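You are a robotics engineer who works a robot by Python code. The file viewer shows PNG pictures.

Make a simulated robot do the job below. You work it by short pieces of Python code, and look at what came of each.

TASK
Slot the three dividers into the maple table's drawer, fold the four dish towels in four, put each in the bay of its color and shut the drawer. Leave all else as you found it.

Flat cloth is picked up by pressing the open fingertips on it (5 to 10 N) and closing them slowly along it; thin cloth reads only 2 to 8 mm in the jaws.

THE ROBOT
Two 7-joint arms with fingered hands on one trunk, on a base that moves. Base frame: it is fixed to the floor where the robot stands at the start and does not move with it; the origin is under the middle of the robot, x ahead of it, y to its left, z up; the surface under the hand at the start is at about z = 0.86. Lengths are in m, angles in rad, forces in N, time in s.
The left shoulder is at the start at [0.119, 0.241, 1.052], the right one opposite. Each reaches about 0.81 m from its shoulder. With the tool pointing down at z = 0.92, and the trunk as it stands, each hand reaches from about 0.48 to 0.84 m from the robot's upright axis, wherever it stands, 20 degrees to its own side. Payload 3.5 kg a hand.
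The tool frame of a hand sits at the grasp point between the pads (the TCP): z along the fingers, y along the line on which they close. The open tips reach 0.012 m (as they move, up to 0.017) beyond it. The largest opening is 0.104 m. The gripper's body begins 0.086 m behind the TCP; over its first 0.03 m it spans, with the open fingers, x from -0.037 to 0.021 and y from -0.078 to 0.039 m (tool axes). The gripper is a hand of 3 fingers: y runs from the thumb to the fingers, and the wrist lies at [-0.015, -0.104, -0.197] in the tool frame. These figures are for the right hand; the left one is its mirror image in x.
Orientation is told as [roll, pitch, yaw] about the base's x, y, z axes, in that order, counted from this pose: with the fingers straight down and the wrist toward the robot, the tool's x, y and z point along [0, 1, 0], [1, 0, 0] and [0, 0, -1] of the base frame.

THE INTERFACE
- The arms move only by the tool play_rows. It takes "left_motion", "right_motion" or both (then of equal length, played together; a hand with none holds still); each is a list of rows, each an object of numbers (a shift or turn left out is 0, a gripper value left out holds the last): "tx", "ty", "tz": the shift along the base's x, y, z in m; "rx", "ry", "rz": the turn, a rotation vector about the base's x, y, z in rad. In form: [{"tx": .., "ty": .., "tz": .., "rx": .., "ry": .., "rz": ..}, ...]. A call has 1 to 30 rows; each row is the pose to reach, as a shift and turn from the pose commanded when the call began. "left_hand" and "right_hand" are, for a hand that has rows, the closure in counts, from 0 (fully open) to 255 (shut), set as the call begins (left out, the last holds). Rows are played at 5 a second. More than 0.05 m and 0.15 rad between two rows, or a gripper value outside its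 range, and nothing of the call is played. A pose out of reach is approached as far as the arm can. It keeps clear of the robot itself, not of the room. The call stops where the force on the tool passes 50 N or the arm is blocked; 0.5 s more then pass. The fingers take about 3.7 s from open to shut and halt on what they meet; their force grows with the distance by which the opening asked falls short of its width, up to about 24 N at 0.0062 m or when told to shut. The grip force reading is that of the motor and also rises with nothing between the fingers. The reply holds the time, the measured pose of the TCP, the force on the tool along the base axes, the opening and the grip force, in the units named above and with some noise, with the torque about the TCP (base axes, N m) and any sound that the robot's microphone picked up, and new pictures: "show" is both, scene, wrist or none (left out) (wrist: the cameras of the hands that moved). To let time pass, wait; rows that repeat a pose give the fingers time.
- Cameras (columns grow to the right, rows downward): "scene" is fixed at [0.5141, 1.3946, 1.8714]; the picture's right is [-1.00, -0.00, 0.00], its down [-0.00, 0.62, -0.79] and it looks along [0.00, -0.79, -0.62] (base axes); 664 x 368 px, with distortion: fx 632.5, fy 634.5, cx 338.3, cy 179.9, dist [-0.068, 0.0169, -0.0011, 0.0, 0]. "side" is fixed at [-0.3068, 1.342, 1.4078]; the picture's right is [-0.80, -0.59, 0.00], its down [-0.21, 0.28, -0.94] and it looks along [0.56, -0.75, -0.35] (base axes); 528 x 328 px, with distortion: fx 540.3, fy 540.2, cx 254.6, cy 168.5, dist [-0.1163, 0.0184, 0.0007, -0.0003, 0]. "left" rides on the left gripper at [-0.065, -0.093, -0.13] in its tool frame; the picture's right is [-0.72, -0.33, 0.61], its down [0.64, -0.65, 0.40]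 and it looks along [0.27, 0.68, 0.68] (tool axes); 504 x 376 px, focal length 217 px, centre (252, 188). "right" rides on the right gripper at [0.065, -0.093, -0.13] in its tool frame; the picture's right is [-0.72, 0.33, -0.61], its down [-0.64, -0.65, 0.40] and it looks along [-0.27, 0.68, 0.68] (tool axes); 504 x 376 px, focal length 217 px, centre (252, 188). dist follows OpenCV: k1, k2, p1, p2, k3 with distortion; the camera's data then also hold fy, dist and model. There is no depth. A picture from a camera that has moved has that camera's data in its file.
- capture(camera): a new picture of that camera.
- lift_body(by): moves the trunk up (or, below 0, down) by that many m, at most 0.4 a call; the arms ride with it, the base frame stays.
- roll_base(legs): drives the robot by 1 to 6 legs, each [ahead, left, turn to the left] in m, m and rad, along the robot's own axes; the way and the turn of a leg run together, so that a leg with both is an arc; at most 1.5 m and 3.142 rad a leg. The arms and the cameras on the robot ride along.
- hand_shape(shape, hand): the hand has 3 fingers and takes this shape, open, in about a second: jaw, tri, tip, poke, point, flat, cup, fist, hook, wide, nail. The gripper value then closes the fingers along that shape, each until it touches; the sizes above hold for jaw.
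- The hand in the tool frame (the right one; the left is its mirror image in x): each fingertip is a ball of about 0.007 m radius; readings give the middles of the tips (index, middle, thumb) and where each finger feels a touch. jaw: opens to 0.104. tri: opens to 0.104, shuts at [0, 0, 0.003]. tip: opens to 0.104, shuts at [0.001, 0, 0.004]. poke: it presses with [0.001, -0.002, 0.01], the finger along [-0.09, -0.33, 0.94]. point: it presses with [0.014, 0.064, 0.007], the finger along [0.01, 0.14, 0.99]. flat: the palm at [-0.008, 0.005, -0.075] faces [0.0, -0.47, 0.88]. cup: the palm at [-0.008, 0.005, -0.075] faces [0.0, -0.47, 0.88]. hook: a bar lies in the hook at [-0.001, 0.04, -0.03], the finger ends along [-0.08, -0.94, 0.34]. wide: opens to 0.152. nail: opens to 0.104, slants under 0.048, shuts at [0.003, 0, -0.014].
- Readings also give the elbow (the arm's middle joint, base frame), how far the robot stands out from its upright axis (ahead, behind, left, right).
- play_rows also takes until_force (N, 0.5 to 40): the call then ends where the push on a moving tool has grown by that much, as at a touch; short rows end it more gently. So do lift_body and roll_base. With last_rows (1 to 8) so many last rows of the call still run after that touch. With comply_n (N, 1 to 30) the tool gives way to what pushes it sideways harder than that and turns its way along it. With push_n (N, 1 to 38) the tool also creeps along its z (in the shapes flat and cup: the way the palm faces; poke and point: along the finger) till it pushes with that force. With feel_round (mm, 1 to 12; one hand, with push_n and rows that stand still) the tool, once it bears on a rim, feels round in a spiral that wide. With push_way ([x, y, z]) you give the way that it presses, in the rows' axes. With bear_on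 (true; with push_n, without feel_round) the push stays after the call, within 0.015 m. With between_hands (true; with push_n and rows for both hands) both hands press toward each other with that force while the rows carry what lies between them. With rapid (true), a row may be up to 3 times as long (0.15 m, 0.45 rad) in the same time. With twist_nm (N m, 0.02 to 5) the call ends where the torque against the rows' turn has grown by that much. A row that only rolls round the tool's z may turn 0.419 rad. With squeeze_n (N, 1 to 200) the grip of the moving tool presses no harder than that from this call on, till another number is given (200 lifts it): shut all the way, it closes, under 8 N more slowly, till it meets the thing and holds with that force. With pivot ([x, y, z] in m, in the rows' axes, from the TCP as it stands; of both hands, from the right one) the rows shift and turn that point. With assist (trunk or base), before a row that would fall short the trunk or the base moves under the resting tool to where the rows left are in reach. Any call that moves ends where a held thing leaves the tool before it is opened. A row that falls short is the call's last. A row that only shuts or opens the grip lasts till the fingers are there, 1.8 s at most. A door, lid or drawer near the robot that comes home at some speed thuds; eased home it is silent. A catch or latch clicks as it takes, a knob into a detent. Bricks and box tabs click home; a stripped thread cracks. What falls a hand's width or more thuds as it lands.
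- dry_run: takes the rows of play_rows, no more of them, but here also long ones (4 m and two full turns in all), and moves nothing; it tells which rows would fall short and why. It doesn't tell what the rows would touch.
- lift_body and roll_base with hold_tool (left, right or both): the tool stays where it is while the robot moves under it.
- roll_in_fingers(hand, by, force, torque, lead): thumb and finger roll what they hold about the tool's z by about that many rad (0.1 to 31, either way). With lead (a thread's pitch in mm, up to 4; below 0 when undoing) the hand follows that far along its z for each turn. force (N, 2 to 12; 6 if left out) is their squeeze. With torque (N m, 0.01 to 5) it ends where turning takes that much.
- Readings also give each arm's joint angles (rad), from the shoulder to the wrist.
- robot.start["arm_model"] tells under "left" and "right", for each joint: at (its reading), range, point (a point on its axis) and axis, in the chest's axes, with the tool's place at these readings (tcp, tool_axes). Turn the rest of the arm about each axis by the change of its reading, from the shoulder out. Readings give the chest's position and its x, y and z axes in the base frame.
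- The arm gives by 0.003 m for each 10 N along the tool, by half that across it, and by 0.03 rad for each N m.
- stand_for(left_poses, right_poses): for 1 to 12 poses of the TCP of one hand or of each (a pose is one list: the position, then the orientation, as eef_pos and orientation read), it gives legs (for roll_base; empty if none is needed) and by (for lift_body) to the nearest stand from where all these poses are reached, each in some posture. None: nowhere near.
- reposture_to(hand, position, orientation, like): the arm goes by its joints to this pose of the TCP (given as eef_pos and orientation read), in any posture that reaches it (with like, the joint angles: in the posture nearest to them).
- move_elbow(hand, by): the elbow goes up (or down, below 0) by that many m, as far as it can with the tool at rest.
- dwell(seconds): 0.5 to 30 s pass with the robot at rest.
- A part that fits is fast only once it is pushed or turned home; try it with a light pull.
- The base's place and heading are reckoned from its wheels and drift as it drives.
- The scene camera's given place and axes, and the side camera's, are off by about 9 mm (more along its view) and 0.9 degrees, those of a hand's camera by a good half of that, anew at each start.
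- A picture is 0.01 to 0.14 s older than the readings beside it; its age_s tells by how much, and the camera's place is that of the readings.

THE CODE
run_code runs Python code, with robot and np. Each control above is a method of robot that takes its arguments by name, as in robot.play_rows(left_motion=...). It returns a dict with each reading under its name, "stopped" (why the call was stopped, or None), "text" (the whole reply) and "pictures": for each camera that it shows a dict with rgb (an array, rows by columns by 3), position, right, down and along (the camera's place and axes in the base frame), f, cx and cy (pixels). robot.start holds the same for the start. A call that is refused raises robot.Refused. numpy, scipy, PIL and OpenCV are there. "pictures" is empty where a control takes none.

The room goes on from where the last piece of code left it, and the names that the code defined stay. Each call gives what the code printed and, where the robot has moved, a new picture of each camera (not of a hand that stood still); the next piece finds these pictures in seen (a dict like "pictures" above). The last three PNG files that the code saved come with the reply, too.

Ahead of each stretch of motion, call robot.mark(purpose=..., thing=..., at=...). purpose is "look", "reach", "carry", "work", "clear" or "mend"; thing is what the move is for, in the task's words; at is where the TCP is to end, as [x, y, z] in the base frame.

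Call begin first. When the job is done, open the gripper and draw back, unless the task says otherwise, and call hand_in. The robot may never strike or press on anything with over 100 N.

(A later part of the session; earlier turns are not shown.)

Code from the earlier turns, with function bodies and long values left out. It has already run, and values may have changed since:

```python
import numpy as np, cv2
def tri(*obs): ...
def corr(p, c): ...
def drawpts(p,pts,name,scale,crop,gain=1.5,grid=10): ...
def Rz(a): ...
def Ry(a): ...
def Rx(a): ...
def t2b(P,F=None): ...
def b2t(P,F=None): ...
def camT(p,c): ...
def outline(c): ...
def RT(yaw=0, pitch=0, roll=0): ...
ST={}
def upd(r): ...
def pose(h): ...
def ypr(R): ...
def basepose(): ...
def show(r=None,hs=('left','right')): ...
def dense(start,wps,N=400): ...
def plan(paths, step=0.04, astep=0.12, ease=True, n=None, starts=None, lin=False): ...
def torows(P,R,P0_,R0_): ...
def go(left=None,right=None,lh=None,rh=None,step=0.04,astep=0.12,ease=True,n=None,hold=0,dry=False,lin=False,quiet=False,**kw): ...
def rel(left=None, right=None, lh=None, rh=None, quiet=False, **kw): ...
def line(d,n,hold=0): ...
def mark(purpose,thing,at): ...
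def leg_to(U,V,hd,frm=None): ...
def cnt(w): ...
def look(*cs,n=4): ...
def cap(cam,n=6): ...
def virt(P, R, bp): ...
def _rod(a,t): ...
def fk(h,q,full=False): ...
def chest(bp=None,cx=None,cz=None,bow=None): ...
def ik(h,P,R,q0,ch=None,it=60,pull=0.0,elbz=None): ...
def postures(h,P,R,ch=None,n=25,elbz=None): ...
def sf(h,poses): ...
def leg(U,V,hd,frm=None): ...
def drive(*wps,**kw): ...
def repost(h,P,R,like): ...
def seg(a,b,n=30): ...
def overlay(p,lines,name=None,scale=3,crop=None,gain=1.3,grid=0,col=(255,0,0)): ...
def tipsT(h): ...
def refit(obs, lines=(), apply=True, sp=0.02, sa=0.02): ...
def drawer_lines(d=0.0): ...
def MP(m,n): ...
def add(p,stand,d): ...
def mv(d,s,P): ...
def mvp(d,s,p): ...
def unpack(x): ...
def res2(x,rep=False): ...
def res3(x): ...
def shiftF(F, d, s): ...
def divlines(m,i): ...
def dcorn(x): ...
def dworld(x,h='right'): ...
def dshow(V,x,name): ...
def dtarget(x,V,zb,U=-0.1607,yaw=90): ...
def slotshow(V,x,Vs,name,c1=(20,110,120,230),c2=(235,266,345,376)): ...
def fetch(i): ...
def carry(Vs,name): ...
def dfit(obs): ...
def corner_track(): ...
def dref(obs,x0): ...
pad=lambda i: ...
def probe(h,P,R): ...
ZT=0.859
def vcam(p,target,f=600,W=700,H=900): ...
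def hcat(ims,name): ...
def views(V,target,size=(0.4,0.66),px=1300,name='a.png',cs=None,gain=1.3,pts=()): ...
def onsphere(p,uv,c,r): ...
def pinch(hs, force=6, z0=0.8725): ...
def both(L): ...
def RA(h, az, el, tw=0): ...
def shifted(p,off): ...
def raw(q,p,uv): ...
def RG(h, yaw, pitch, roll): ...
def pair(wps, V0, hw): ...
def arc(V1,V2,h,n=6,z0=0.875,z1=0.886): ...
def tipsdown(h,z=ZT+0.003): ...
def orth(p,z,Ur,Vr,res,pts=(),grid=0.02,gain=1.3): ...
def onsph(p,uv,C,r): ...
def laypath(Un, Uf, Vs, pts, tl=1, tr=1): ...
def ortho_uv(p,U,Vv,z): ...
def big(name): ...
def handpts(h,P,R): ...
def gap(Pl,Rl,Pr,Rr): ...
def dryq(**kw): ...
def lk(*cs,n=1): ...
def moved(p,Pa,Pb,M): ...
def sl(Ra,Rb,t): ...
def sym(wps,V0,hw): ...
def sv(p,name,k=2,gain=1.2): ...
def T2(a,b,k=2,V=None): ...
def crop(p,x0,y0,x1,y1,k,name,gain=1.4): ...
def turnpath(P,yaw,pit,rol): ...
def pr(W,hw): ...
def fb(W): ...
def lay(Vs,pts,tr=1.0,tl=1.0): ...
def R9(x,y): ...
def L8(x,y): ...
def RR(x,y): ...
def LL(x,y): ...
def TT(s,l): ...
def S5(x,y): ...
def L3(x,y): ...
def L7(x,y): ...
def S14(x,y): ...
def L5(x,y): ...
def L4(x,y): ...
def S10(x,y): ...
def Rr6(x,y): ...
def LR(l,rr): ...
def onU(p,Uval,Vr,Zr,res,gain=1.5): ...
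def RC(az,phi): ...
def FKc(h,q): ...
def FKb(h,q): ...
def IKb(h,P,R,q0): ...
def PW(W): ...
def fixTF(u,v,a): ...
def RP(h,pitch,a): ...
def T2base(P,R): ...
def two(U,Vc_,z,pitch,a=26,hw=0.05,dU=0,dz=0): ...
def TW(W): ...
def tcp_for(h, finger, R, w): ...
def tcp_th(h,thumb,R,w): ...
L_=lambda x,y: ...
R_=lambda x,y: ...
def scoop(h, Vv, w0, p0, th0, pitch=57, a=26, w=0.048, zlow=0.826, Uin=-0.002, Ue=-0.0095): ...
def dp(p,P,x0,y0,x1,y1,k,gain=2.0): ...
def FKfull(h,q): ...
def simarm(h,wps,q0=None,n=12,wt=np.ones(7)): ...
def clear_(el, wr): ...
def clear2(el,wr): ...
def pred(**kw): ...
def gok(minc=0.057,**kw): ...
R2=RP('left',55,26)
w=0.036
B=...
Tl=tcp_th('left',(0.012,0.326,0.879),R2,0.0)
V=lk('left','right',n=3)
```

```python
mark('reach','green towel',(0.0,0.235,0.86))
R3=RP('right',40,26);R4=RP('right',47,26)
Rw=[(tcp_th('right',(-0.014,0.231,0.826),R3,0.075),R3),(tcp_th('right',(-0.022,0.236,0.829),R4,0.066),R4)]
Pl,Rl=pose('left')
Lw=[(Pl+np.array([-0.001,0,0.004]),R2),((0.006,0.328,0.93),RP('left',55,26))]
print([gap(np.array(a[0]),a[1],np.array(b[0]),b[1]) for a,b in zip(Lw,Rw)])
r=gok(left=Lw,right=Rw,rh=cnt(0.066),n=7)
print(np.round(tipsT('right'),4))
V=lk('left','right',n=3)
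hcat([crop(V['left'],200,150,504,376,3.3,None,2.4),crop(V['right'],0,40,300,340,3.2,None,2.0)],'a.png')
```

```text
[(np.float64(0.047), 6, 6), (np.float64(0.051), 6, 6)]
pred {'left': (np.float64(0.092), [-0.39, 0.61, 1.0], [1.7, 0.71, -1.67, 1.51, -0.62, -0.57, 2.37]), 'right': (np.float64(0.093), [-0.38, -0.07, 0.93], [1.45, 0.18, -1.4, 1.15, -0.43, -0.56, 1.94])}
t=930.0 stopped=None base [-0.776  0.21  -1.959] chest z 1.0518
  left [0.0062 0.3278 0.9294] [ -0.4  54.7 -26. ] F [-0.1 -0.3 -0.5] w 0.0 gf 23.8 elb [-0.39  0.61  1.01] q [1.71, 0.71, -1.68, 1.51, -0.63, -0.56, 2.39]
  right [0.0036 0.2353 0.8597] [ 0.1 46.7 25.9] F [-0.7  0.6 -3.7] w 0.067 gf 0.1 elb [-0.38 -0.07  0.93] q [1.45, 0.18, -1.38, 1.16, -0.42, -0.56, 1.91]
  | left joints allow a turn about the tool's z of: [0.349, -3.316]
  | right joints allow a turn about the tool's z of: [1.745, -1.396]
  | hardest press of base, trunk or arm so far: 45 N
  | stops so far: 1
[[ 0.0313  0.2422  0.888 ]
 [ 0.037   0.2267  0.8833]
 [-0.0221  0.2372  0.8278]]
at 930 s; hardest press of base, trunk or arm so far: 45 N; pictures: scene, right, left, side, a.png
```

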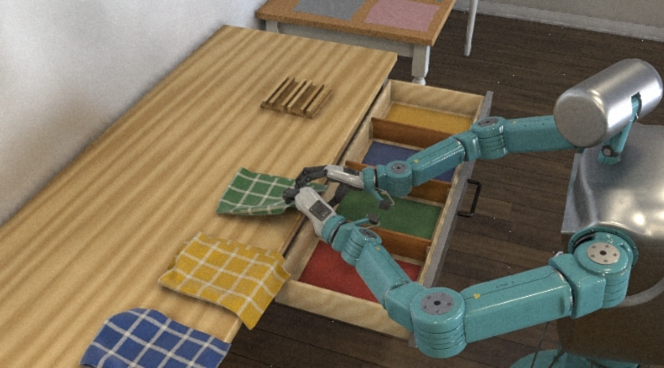

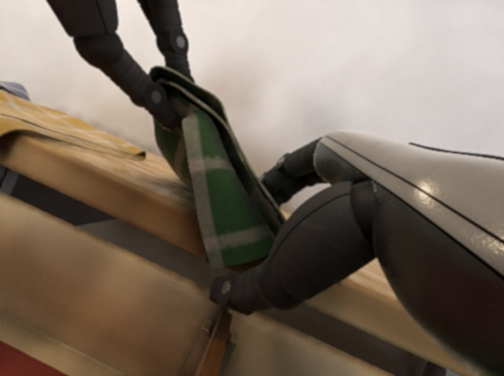

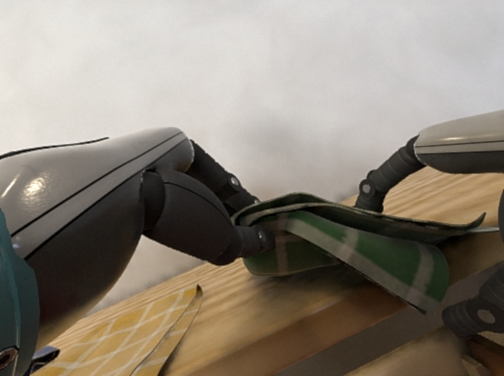

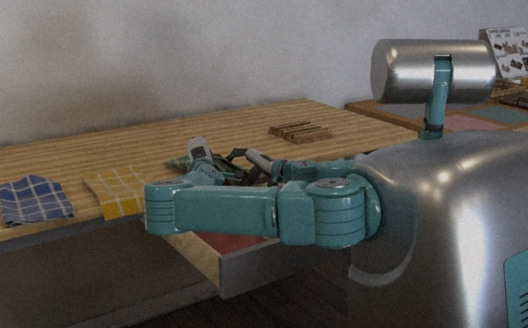

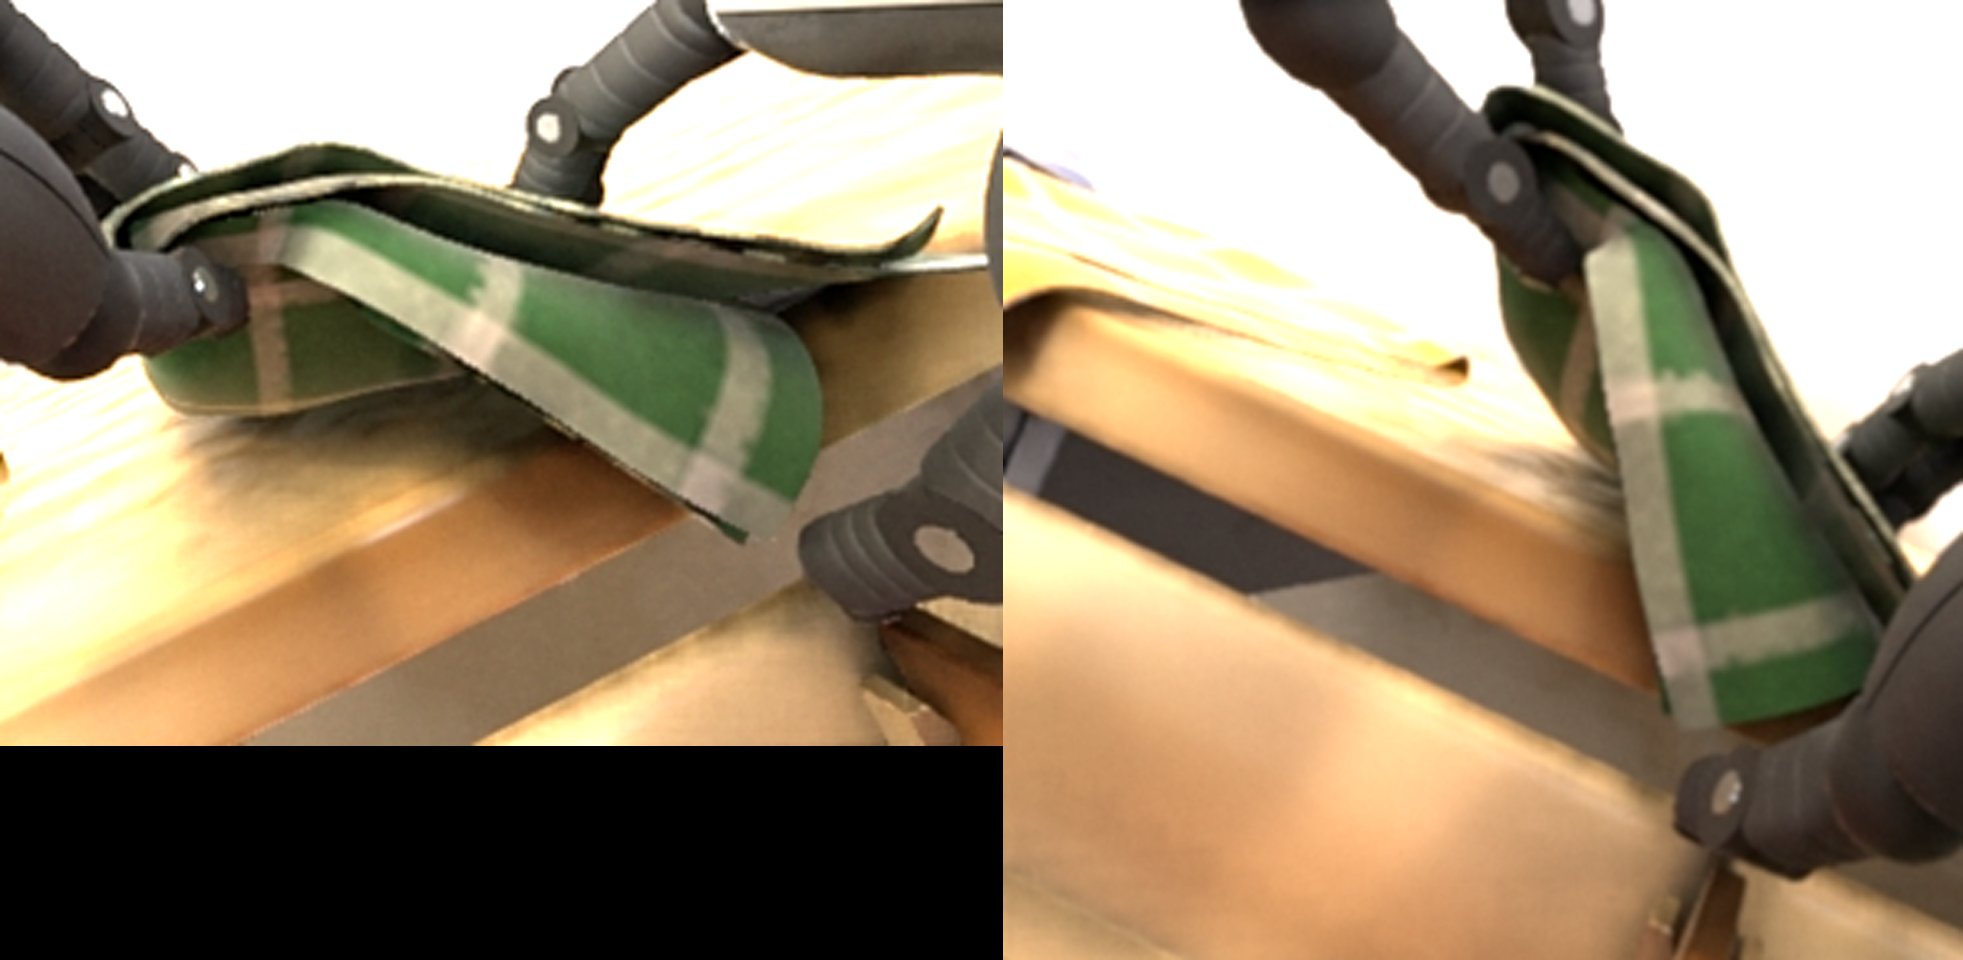

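```python
L_=lambda x,y:(200+x/3.3-0.35,150+y/3.3-0.35);R_=lambda x,y:((x-1003)/3.2-0.35,40+y/3.2-0.35)
for n_,a,b in [('4 corner',L_(745,543),R_(1668,715)),('3 s1',L_(690,487),R_(1658,665)),('3 s2',L_(470,353),R_(1610,405)),('3 s3',L_(282,262),R_(1587,257))]:
    print(n_,tri((V['left'],a),(V['right'],b)))
V=lk('left','right','scene','side',n=3)
print(onU(V['left'],-0.012,(0.15,0.36),(0.80,0.96),0.0003).shape)
hcat([onU(V['left'],-0.012,(0.15,0.36),(0.80,0.96),0.0003,2.2),onU(V['right'],-0.012,(0.15,0.36),(0.80,0.96),0.0003,2.0)],'a.png')
```

```text
4 corner (array([-0.0168,  0.2515,  0.8345]), [0.5, 0.4])
3 s1 (array([-0.017 ,  0.2566,  0.8454]), [3.7, 3.2])
3 s2 (array([-0.0226,  0.286 ,  0.8891]), [0.5, 0.5])
3 s3 (array([-0.0065,  0.3101,  0.9175]), [1.0, 0.9])
(534, 700, 3)
at 930 s; hardest press of base, trunk or arm so far: 45 N; pictures: a.png
```

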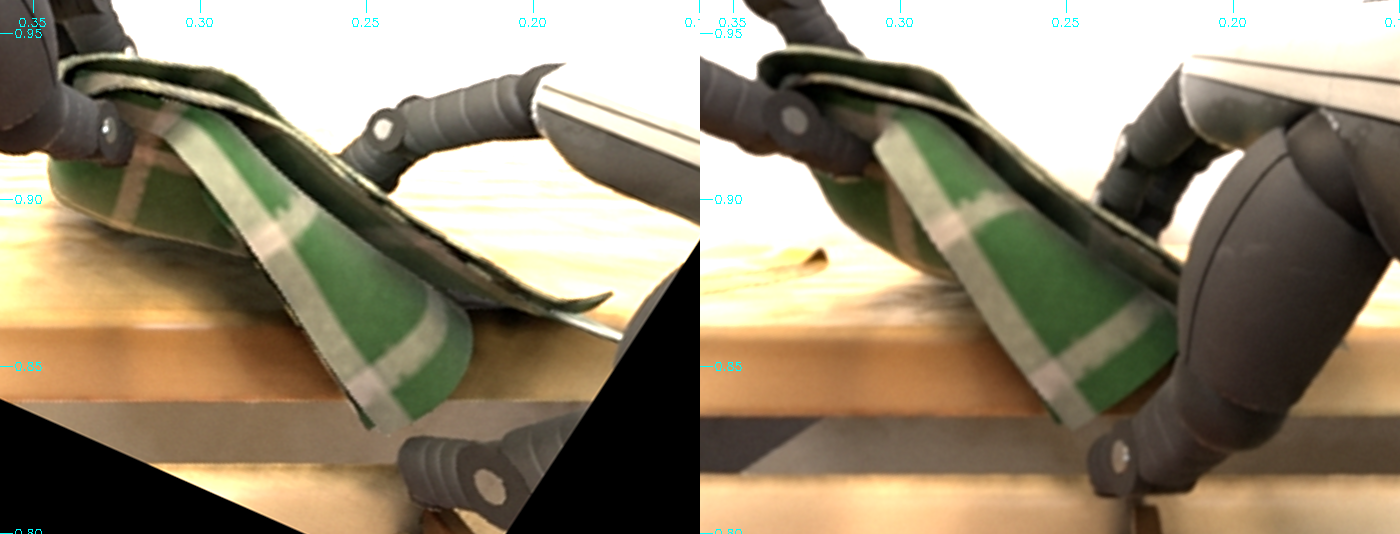

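```python
R4=RP('right',44,26);w=0.05
Tr=tcp_for('right',(0.021,0.226,0.879),R4,w)
Lw=[((0.012,0.327,0.90),RP('left',57,26)),((0.018,0.327,0.884),RP('left',58,26))]
Rw=[(Tr+np.array([0,0,0.004]),R4),(Tr,R4)]
r=gok(left=Lw,right=Rw,rh=cnt(w),n=6)
print(np.round(tipsT('right'),4))
V=lk('left','right',n=3)
hcat([onU(V['left'],-0.015,(0.15,0.36),(0.80,0.92),0.0003,2.2),onU(V['right'],-0.015,(0.15,0.36),(0.80,0.92),0.0003,2.0)],'a.png')
```

```text
pred {'left': (np.float64(0.078), [-0.39, 0.59, 0.97], [1.56, 0.64, -1.62, 1.35, -0.94, -0.58, 2.59]), 'right': (np.float64(0.094), [-0.38, -0.08, 0.94], [1.47, 0.23, -1.41, 1.24, -0.29, -0.6, 1.86])}
t=931.7 stopped=None base [-0.776  0.21  -1.959] chest z 1.0529
  left [0.0183 0.3269 0.8845] [  0.1  58.1 -26. ] F [ 0.2 -0.   0.7] w 0.0 gf 24.1 elb [-0.39  0.59  0.97] q [1.55, 0.63, -1.62, 1.35, -0.94, -0.58, 2.59]
  right [-0.0046  0.2273  0.8586] [-0.1 44.  26.1] F [-0.1 -0.  -3.6] w 0.0498 gf 0.1 elb [-0.38 -0.08  0.94] q [1.46, 0.22, -1.4, 1.22, -0.3, -0.59, 1.86]
  | left joints allow a turn about the tool's z of: [0.349, -3.491]
  | right joints allow a turn about the tool's z of: [1.92, -1.396]
  | hardest press of base, trunk or arm so far: 45 N
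  | stops so far: 1
[[ 0.0187  0.2343  0.8803]
 [ 0.0236  0.2182  0.8746]
 [-0.0264  0.2289  0.8334]]
at 932 s; hardest press of base, trunk or arm so far: 45 N; pictures: scene, right, left, side, a.png
```

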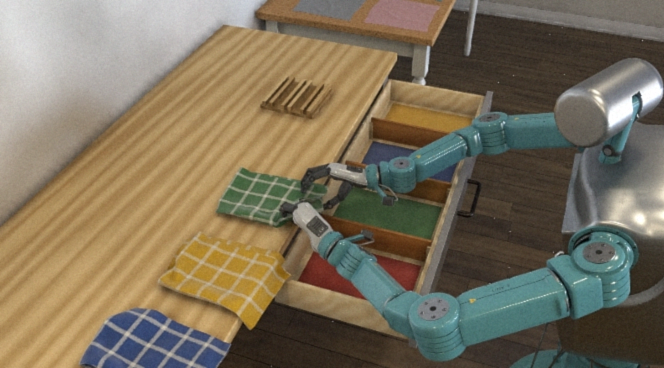

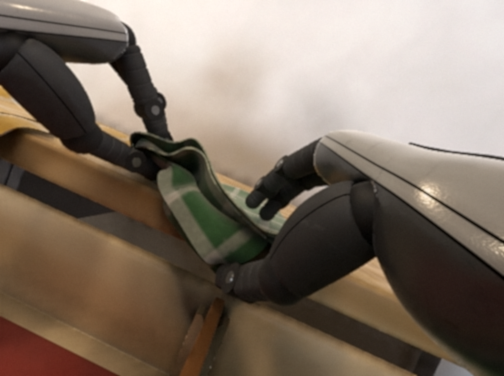

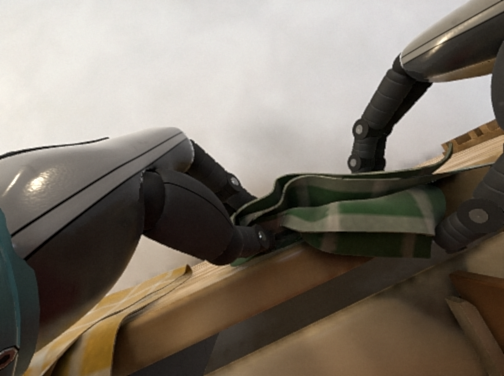

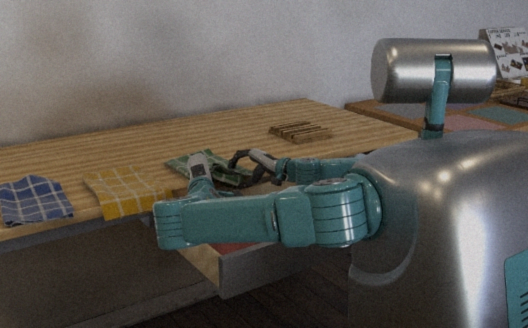

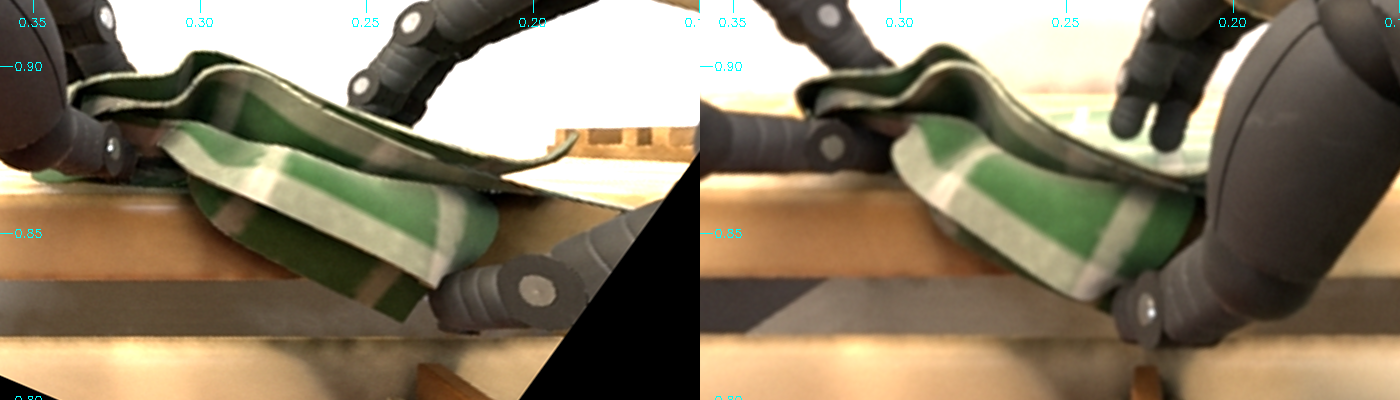

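```python
mark('work','green towel',(0.015,0.232,0.85))
R4=RP('right',36,26);w=0.068
Tr=tcp_for('right',(0.024,0.232,0.877),R4,w)
r=gok(left=[((0.020,0.339,0.884),RP('left',58,26))],right=[(Tr,R4)],rh=cnt(w),n=4,quiet=True)
r=rel(right=[(0,0,-0.003)]*3,push_n=3,push_way=[0,0,-1])
n=6
r=rel(right=[(0.027*(i+1)/n,0,0) for i in range(n)],push_n=3,push_way=[0,0,-1])
print(np.round(tipsT('right'),4))
V=lk('left','right','scene',n=3)
hcat([onU(V['left'],-0.015,(0.15,0.36),(0.80,0.92),0.0003,2.2),onU(V['right'],-0.015,(0.15,0.36),(0.80,0.92),0.0003,2.0)],'a.png')
hcat([orth(V['scene'],ZT+0.008,(-0.08,0.28),(0.08,0.42),0.0005)],'b.png')
```

```text
t=934.5 stopped=None base [-0.776  0.21  -1.959] chest z 1.0521
  right [-0.0117  0.2322  0.8506] [-0.1 36.5 26. ] F [-2.  -0.1  2.2] w 0.0699 gf 0.1 elb [-0.37 -0.08  0.96] q [1.55, 0.22, -1.48, 1.24, -0.03, -0.63, 1.77]
  | right joints allow a turn about the tool's z of: [1.571, -1.396]
  | hardest press of base, trunk or arm so far: 45 N
  | stops so far: 1
t=936.1 stopped=None base [-0.776  0.21  -1.959] chest z 1.0521
  right [0.0137 0.2333 0.8522] [-0.  36.8 26. ] F [-3.   0.8  3.9] w 0.0689 gf 0.1 elb [-0.37 -0.06  0.96] q [1.56, 0.15, -1.47, 1.06, -0.01, -0.52, 1.75]
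  | right joints allow a turn about the tool's z of: [1.222, -1.047]
  | hardest press of base, trunk or arm so far: 45 N
  | stops so far: 1
[[ 0.0474  0.2404  0.8757]
 [ 0.0514  0.225   0.8701]
 [-0.0186  0.2354  0.8242]]
at 936 s; hardest press of base, trunk or arm so far: 45 N; pictures: scene, right, left, side, a.png, b.png
```

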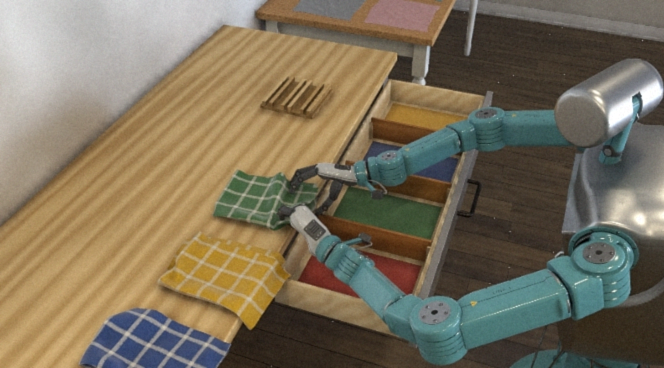

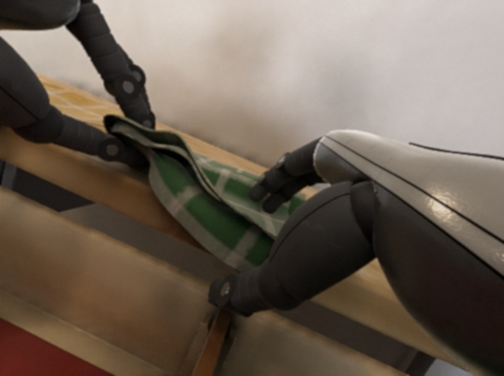

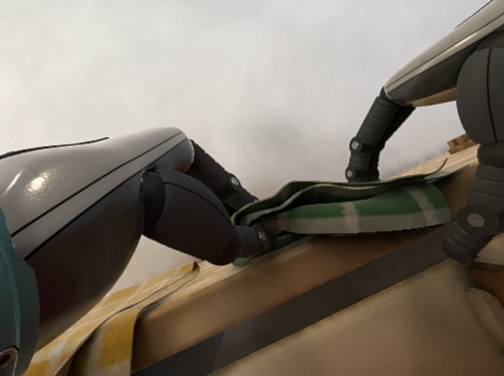

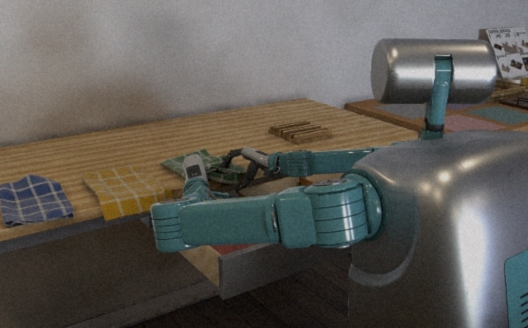

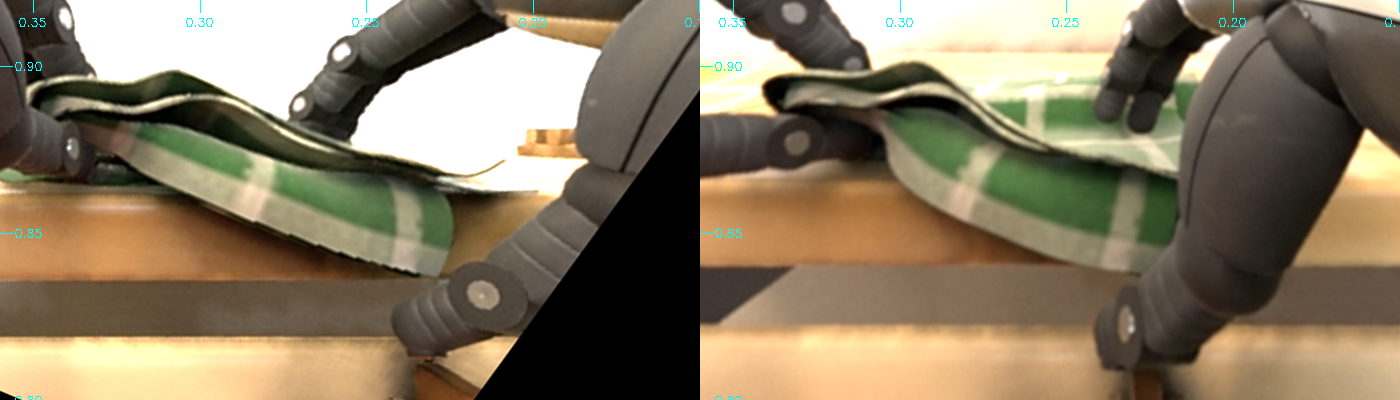

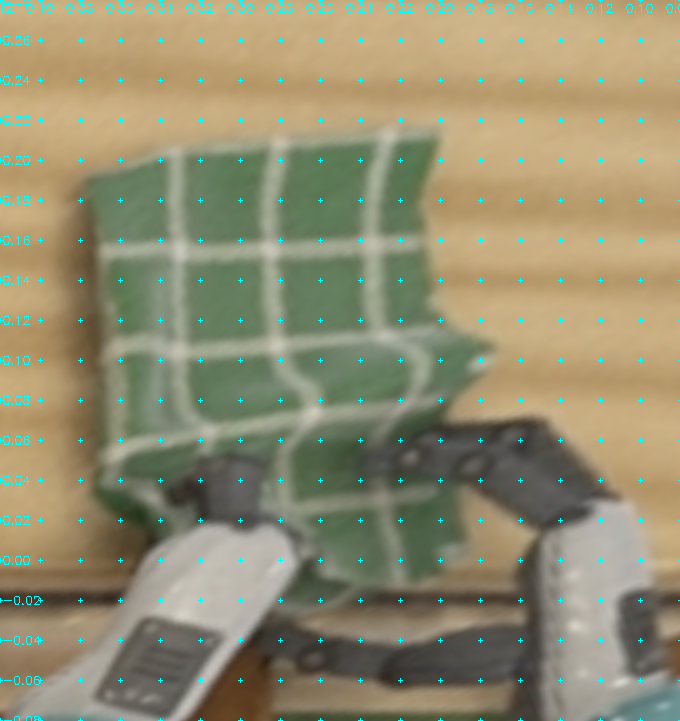

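```python
mark('reach','green towel',(0.0,0.24,0.87))
R4=RP('right',47,26);w=0.056
Vr=0.243
A=[(tcp_th('right',(-0.016,Vr-0.003,0.826),RP('right',42,26),0.062),RP('right',42,26)),(tcp_th('right',(-0.0115,Vr,0.826),R4,w),R4)]
r=gok(right=A,rh=cnt(w),n=5,hold=1)
print(np.round(tipsT('right'),4))
V=lk('left','right','scene',n=3)
hcat([onU(V['left'],-0.015,(0.15,0.36),(0.80,0.92),0.0003,2.2),onU(V['right'],-0.015,(0.15,0.36),(0.80,0.92),0.0003,2.0)],'a.png')
```

```text
pred {'right': (np.float64(0.086), [-0.38, -0.05, 0.93], [1.42, 0.13, -1.34, 1.06, -0.47, -0.51, 1.92])}
t=937.7 stopped=None base [-0.776  0.21  -1.959] chest z 1.052
  right [0.0124 0.2401 0.8503] [ 0.1 46.4 25.8] F [-0.8  0.7 -1.9] w 0.0567 gf 0.1 elb [-0.38 -0.05  0.92] q [1.42, 0.12, -1.33, 1.06, -0.46, -0.51, 1.9]
  | right joints allow a turn about the tool's z of: [1.571, -1.222]
  | hardest press of base, trunk or arm so far: 45 N
  | stops so far: 1
[[ 0.0372  0.2472  0.8749]
 [ 0.0433  0.2322  0.8701]
 [-0.01    0.2402  0.8214]]
at 938 s; hardest press of base, trunk or arm so far: 45 N; pictures: scene, right, side, a.png
```

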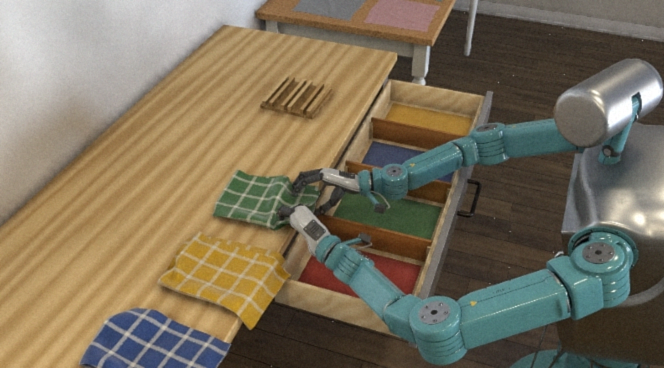

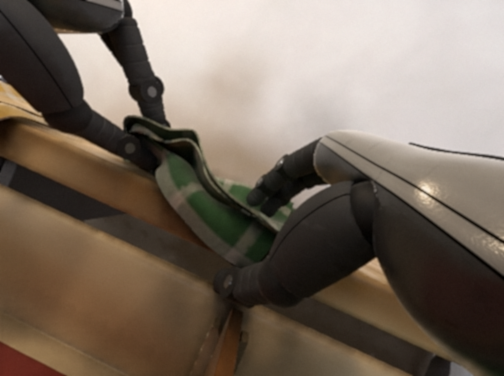

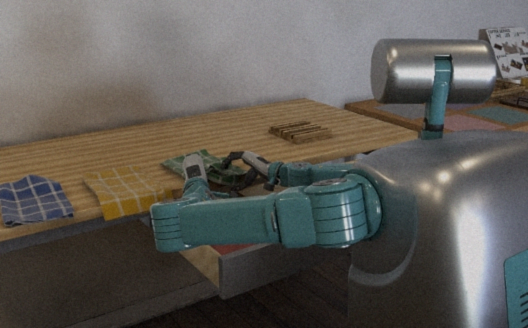

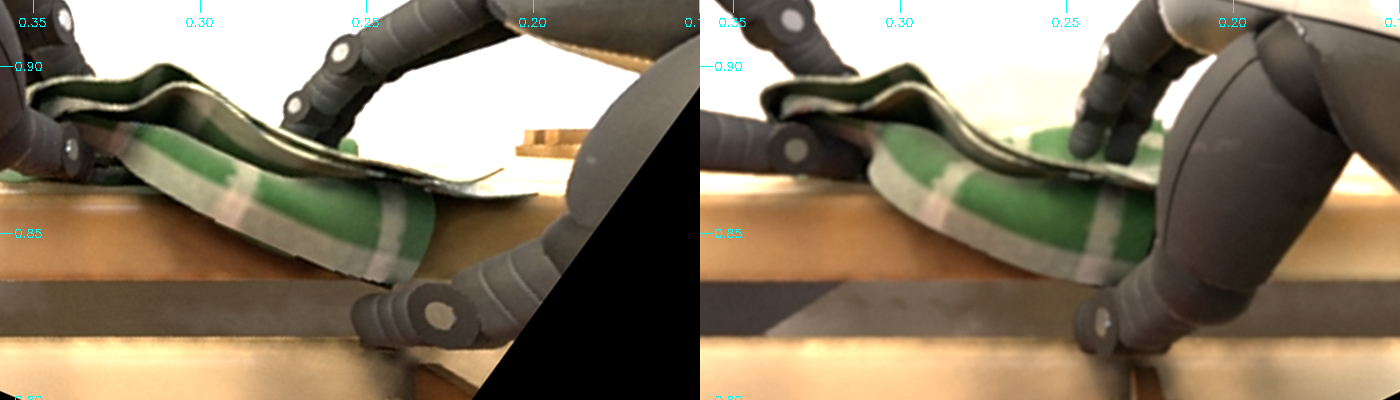

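```python
A=[(tcp_th('right',p_,R4,w),R4) for p_ in [(-0.0105,0.243,0.826),(-0.011,0.26,0.832),(-0.013,0.262,0.841),(-0.018,0.258,0.852),(-0.0115,0.254,0.854)]]
Pl,Rl=pose('left');print([gap(Pl,Rl,x[0],x[1]) for x in A])
r=gok(right=A,n=10,ease=False)
print(np.round(tipsT('right'),4))
V=lk('left','right','scene',n=3)
hcat([crop(V['left'],200,100,504,326,3.3,None,2.2),crop(V['right'],60,80,320,320,3.7,None,2.0)],'a.png')
```

```text
[(np.float64(0.044), 6, 6), (np.float64(0.028), 6, 6), (np.float64(0.028), 6, 6), (np.float64(0.035), 6, 6), (np.float64(0.039), 6, 6)]
pred {'right': (np.float64(0.084), [-0.38, -0.05, 0.94], [1.48, 0.12, -1.35, 1.1, -0.36, -0.55, 1.84])}
t=940.0 stopped=None base [-0.776  0.21  -1.959] chest z 1.0523
  right [0.0114 0.2535 0.8812] [-0.1 46.9 26.1] F [-1.   0.9 -4.3] w 0.0563 gf 0.0 elb [-0.38 -0.05  0.94] q [1.48, 0.11, -1.36, 1.09, -0.36, -0.56, 1.85]
  | right joints allow a turn about the tool's z of: [1.571, -1.222]
  | hardest press of base, trunk or arm so far: 45 N
  | stops so far: 1
[[ 0.0359  0.2605  0.906 ]
 [ 0.0419  0.2454  0.9011]
 [-0.0107  0.2537  0.8521]]
at 940 s; hardest press of base, trunk or arm so far: 45 N; pictures: scene, right, side, a.png
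```

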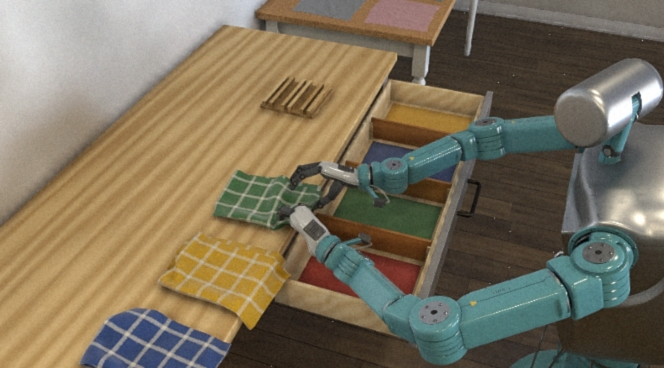

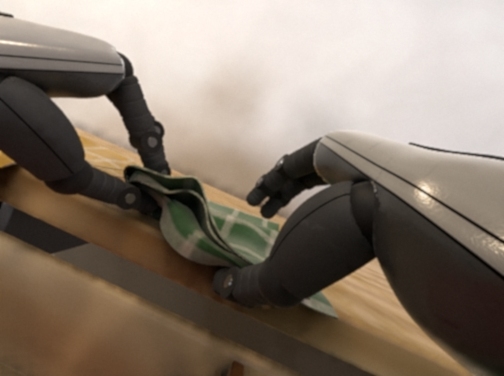

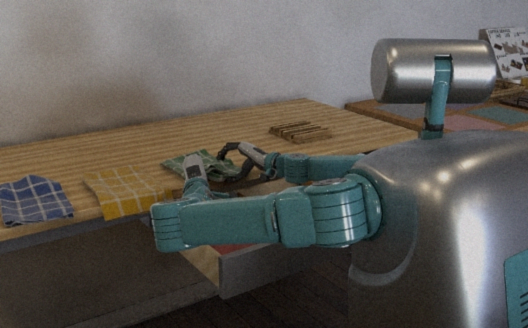

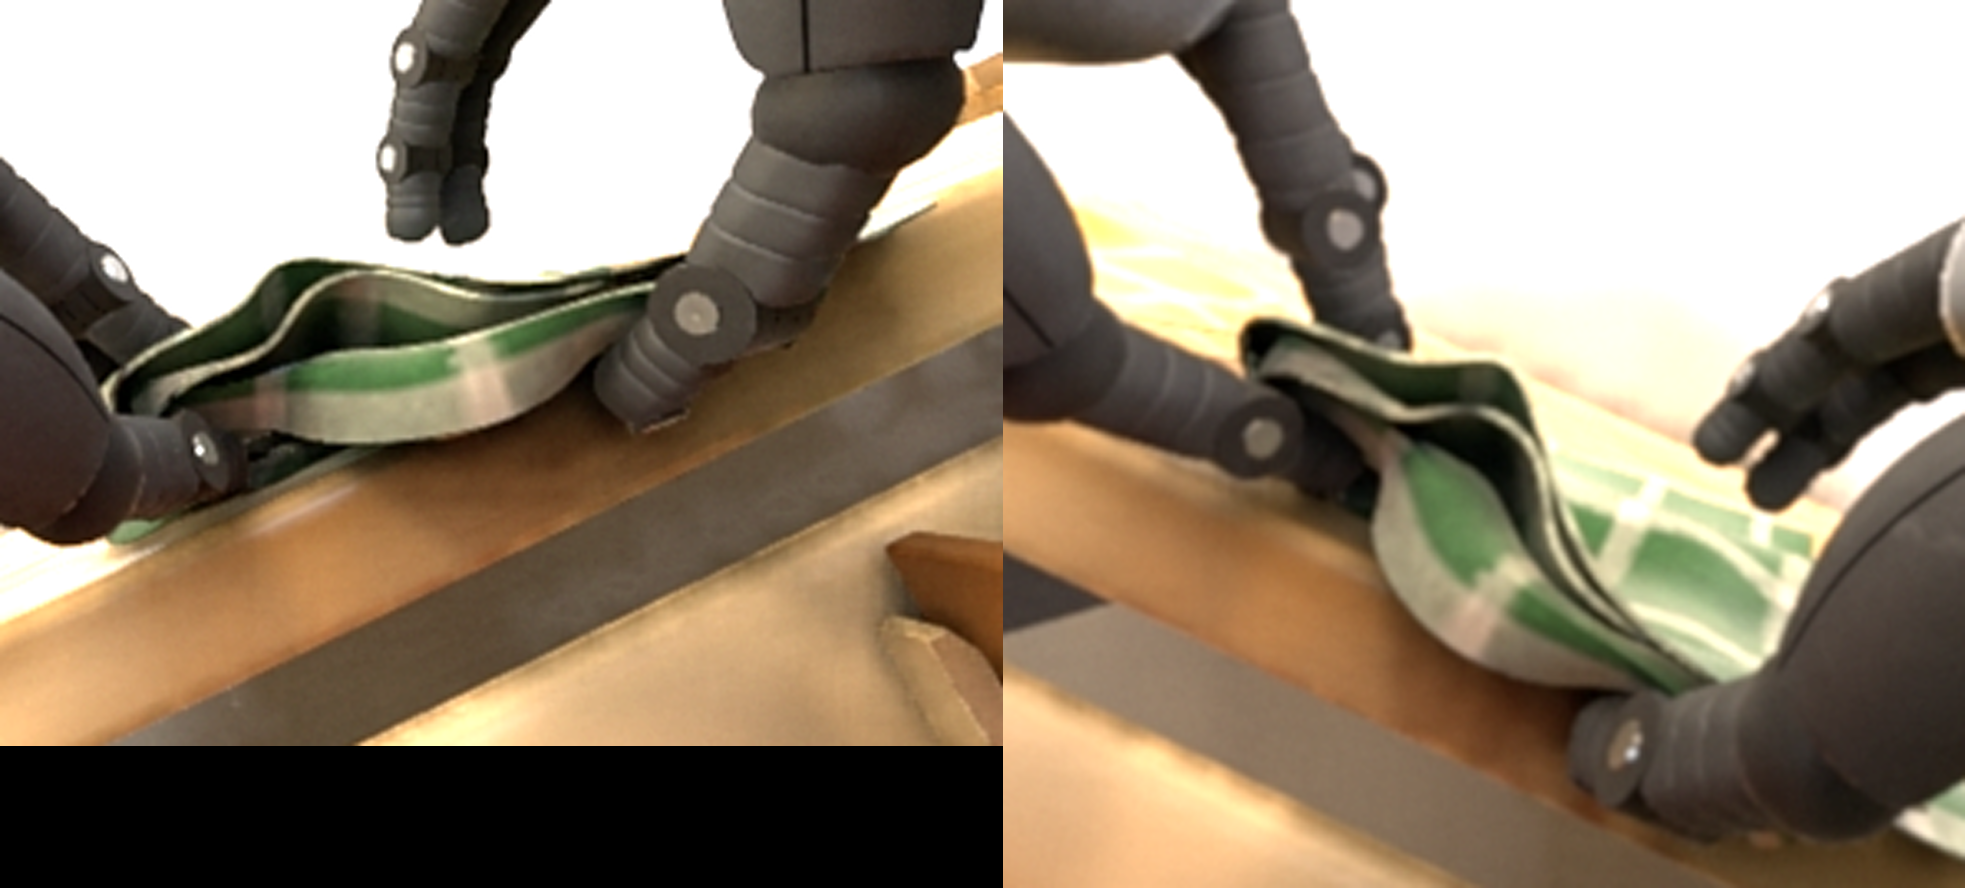

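```python
R5=RP('right',39,26)
T1_=tcp_th('right',(-0.0118,0.252,0.8485),R5,0.024)
r=gok(right=[(T1_,R5)],rh=cnt(0.024),n=7,hold=1)
print(np.round(tipsT('right'),4))
V=lk('left','right',n=2)
hcat([crop(V['left'],200,100,504,326,3.3,None,2.2),crop(V['right'],60,80,320,320,3.7,None,2.0)],'a.png')
```

```text
pred {'right': (np.float64(0.11), [-0.37, -0.06, 0.95], [1.53, 0.14, -1.43, 1.13, -0.08, -0.59, 1.75])}
t=941.9 stopped=None base [-0.776  0.21  -1.959] chest z 1.0524
  right [0.002  0.2512 0.864 ] [-0.1 39.1 26.1] F [-0.7  1.5  0. ] w 0.0235 gf 0.1 elb [-0.37 -0.06  0.95] q [1.52, 0.14, -1.42, 1.13, -0.09, -0.59, 1.74]
  | right joints allow a turn about the tool's z of: [1.396, -1.222]
  | hardest press of base, trunk or arm so far: 45 N
  | stops so far: 1
[[ 0.0167  0.2584  0.8753]
 [ 0.0239  0.244   0.8702]
 [-0.0118  0.2526  0.8492]]
at 942 s; hardest press of base, trunk or arm so far: 45 N; pictures: scene, right, side, a.png
```

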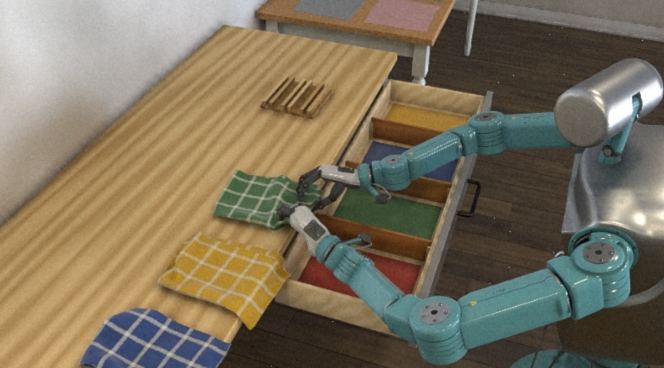

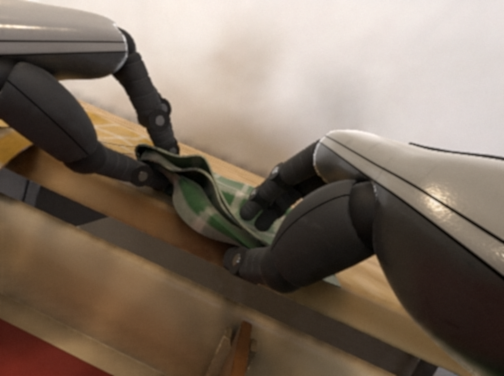

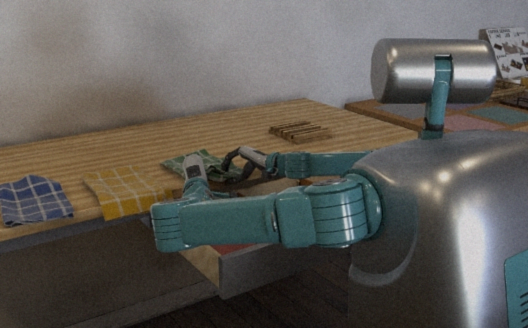

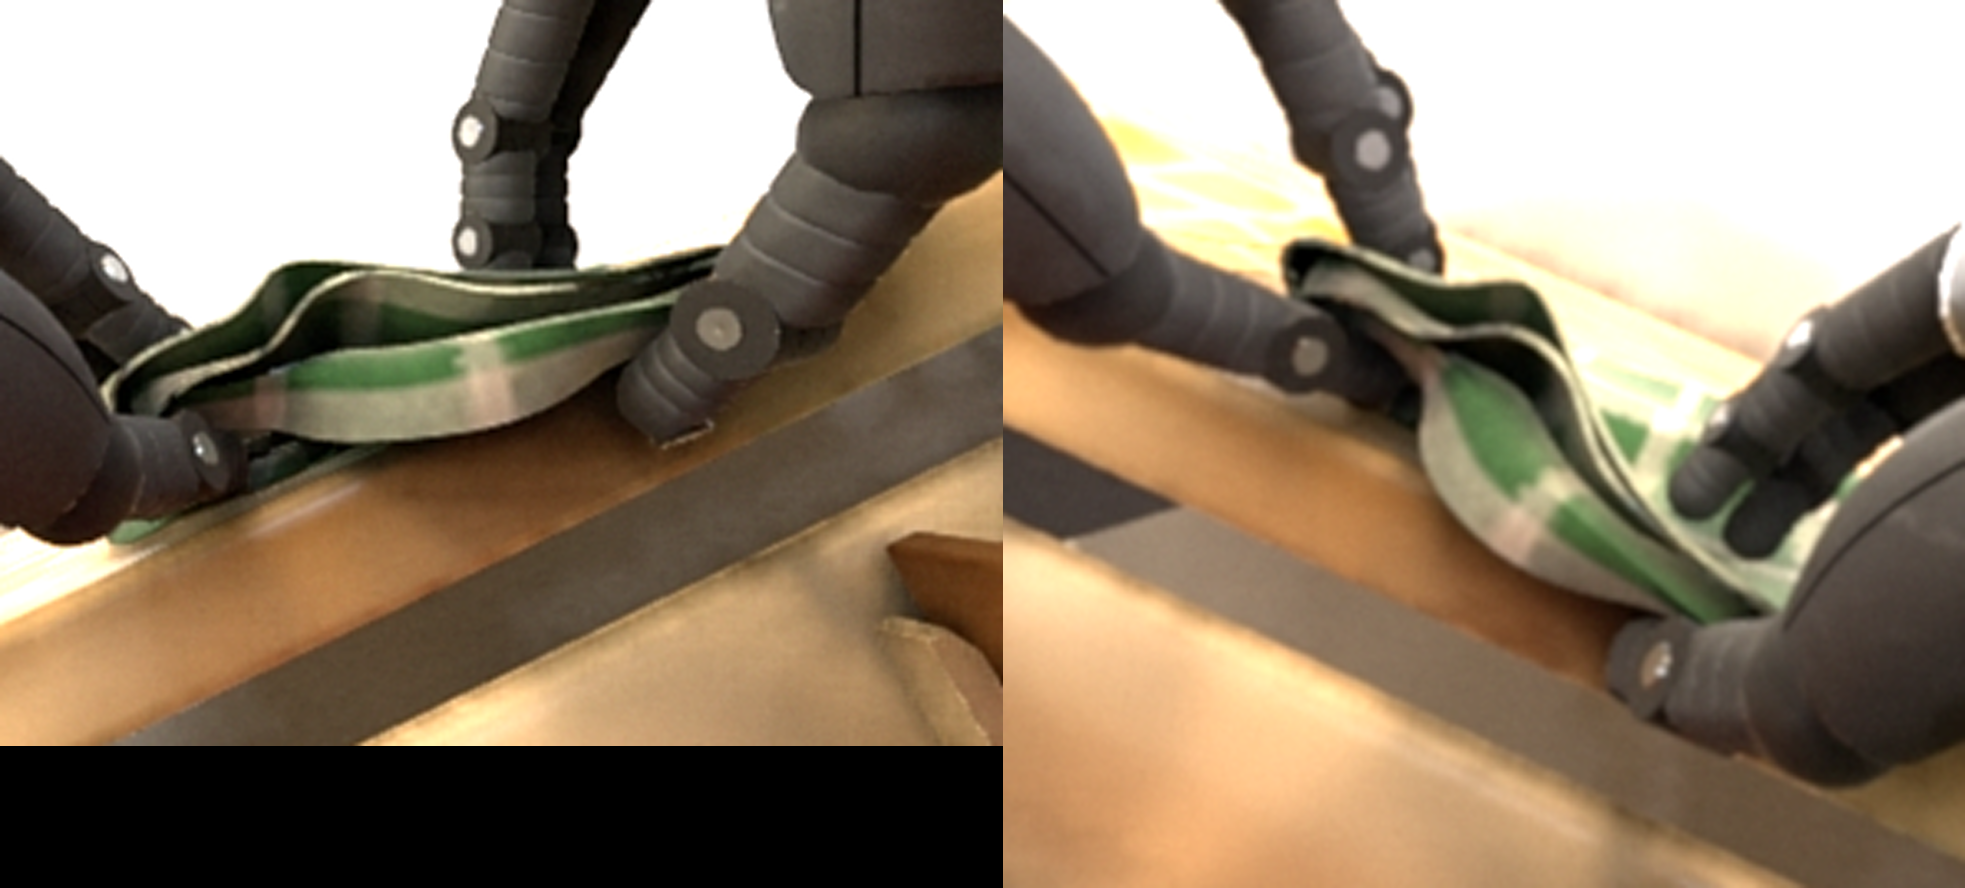

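```python
T2_=tcp_th('right',(-0.0125,0.252,0.8595),R5,0.0)
r=gok(right=[(T2_,R5)],rh=255,n=4,hold=5,ease=False)
print(ST['right_fingertips'],np.round(tipsT('right'),4))
mark('carry','green towel',(-0.01,0.29,0.90))
r=gok(left=[((-0.002,0.340,0.90),RP('left',50,26))],right=[((-0.008,0.243,0.90),RP('right',46,26))],n=5)
V=lk('left','right','scene',n=3)
hcat([crop(V['left'],200,100,504,326,3.3,None,2.2),crop(V['right'],60,80,320,320,3.7,None,2.0)],'a.png')
hcat([orth(V['scene'],ZT+0.008,(-0.08,0.28),(0.08,0.42),0.0005)],'b.png')
```

```text
pred {'right': (np.float64(0.119), [-0.37, -0.07, 0.95], [1.52, 0.16, -1.42, 1.2, -0.08, -0.63, 1.73])}
t=943.8 stopped=None base [-0.776  0.21  -1.959] chest z 1.0524
  right [-0.0074  0.2502  0.8697] [-0.4 39.4 26.3] F [1.5 1.5 3.4] w 0.0002 gf 23.8 elb [-0.37 -0.07  0.95] q [1.52, 0.17, -1.41, 1.2, -0.09, -0.64, 1.73]
  | right joints allow a turn about the tool's z of: [1.571, -1.396]
  | hardest press of base, trunk or arm so far: 45 N
  | stops so far: 1
[[0.0056, 0.0102, 0.0052], [-0.0108, 0.0143, 0.0028], [-0.0002, -0.0057, 0.0023]] [[ 0.0019  0.2574  0.8745]
 [ 0.0083  0.2416  0.8731]
 [-0.0104  0.251   0.8644]]
pred {'left': (np.float64(0.083), [-0.4, 0.62, 1.0], [1.69, 0.74, -1.71, 1.52, -0.56, -0.54, 2.37]), 'right': (np.float64(0.12), [-0.38, -0.08, 0.95], [1.51, 0.2, -1.37, 1.27, -0.23, -0.65, 1.77])}
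t=945.4 stopped=None base [-0.776  0.21  -1.959] chest z 1.0527
  left [-0.0017  0.3397  0.8988] [  0.2  49.9 -26. ] F [ 0.4  0.  -0.5] w 0.0 gf 24.3 elb [-0.4   0.62  1.  ] q [1.69, 0.74, -1.71, 1.52, -0.56, -0.55, 2.36]
  right [-0.0087  0.2431  0.8958] [ 0.6 45.2 25.6] F [-1.1  0.6 -4.3] w 0.0 gf 23.7 elb [-0.37 -0.08  0.95] q [1.52, 0.21, -1.4, 1.27, -0.21, -0.65, 1.78]
  | left joints allow a turn about the tool's z of: [0.349, -3.142]
  | right joints allow a turn about the tool's z of: [1.745, -1.571]
  | hardest press of base, trunk or arm so far: 45 N
  | stops so far: 1
at 945 s; hardest press of base, trunk or arm so far: 45 N; pictures: scene, right, left, side, a.png, b.png
```

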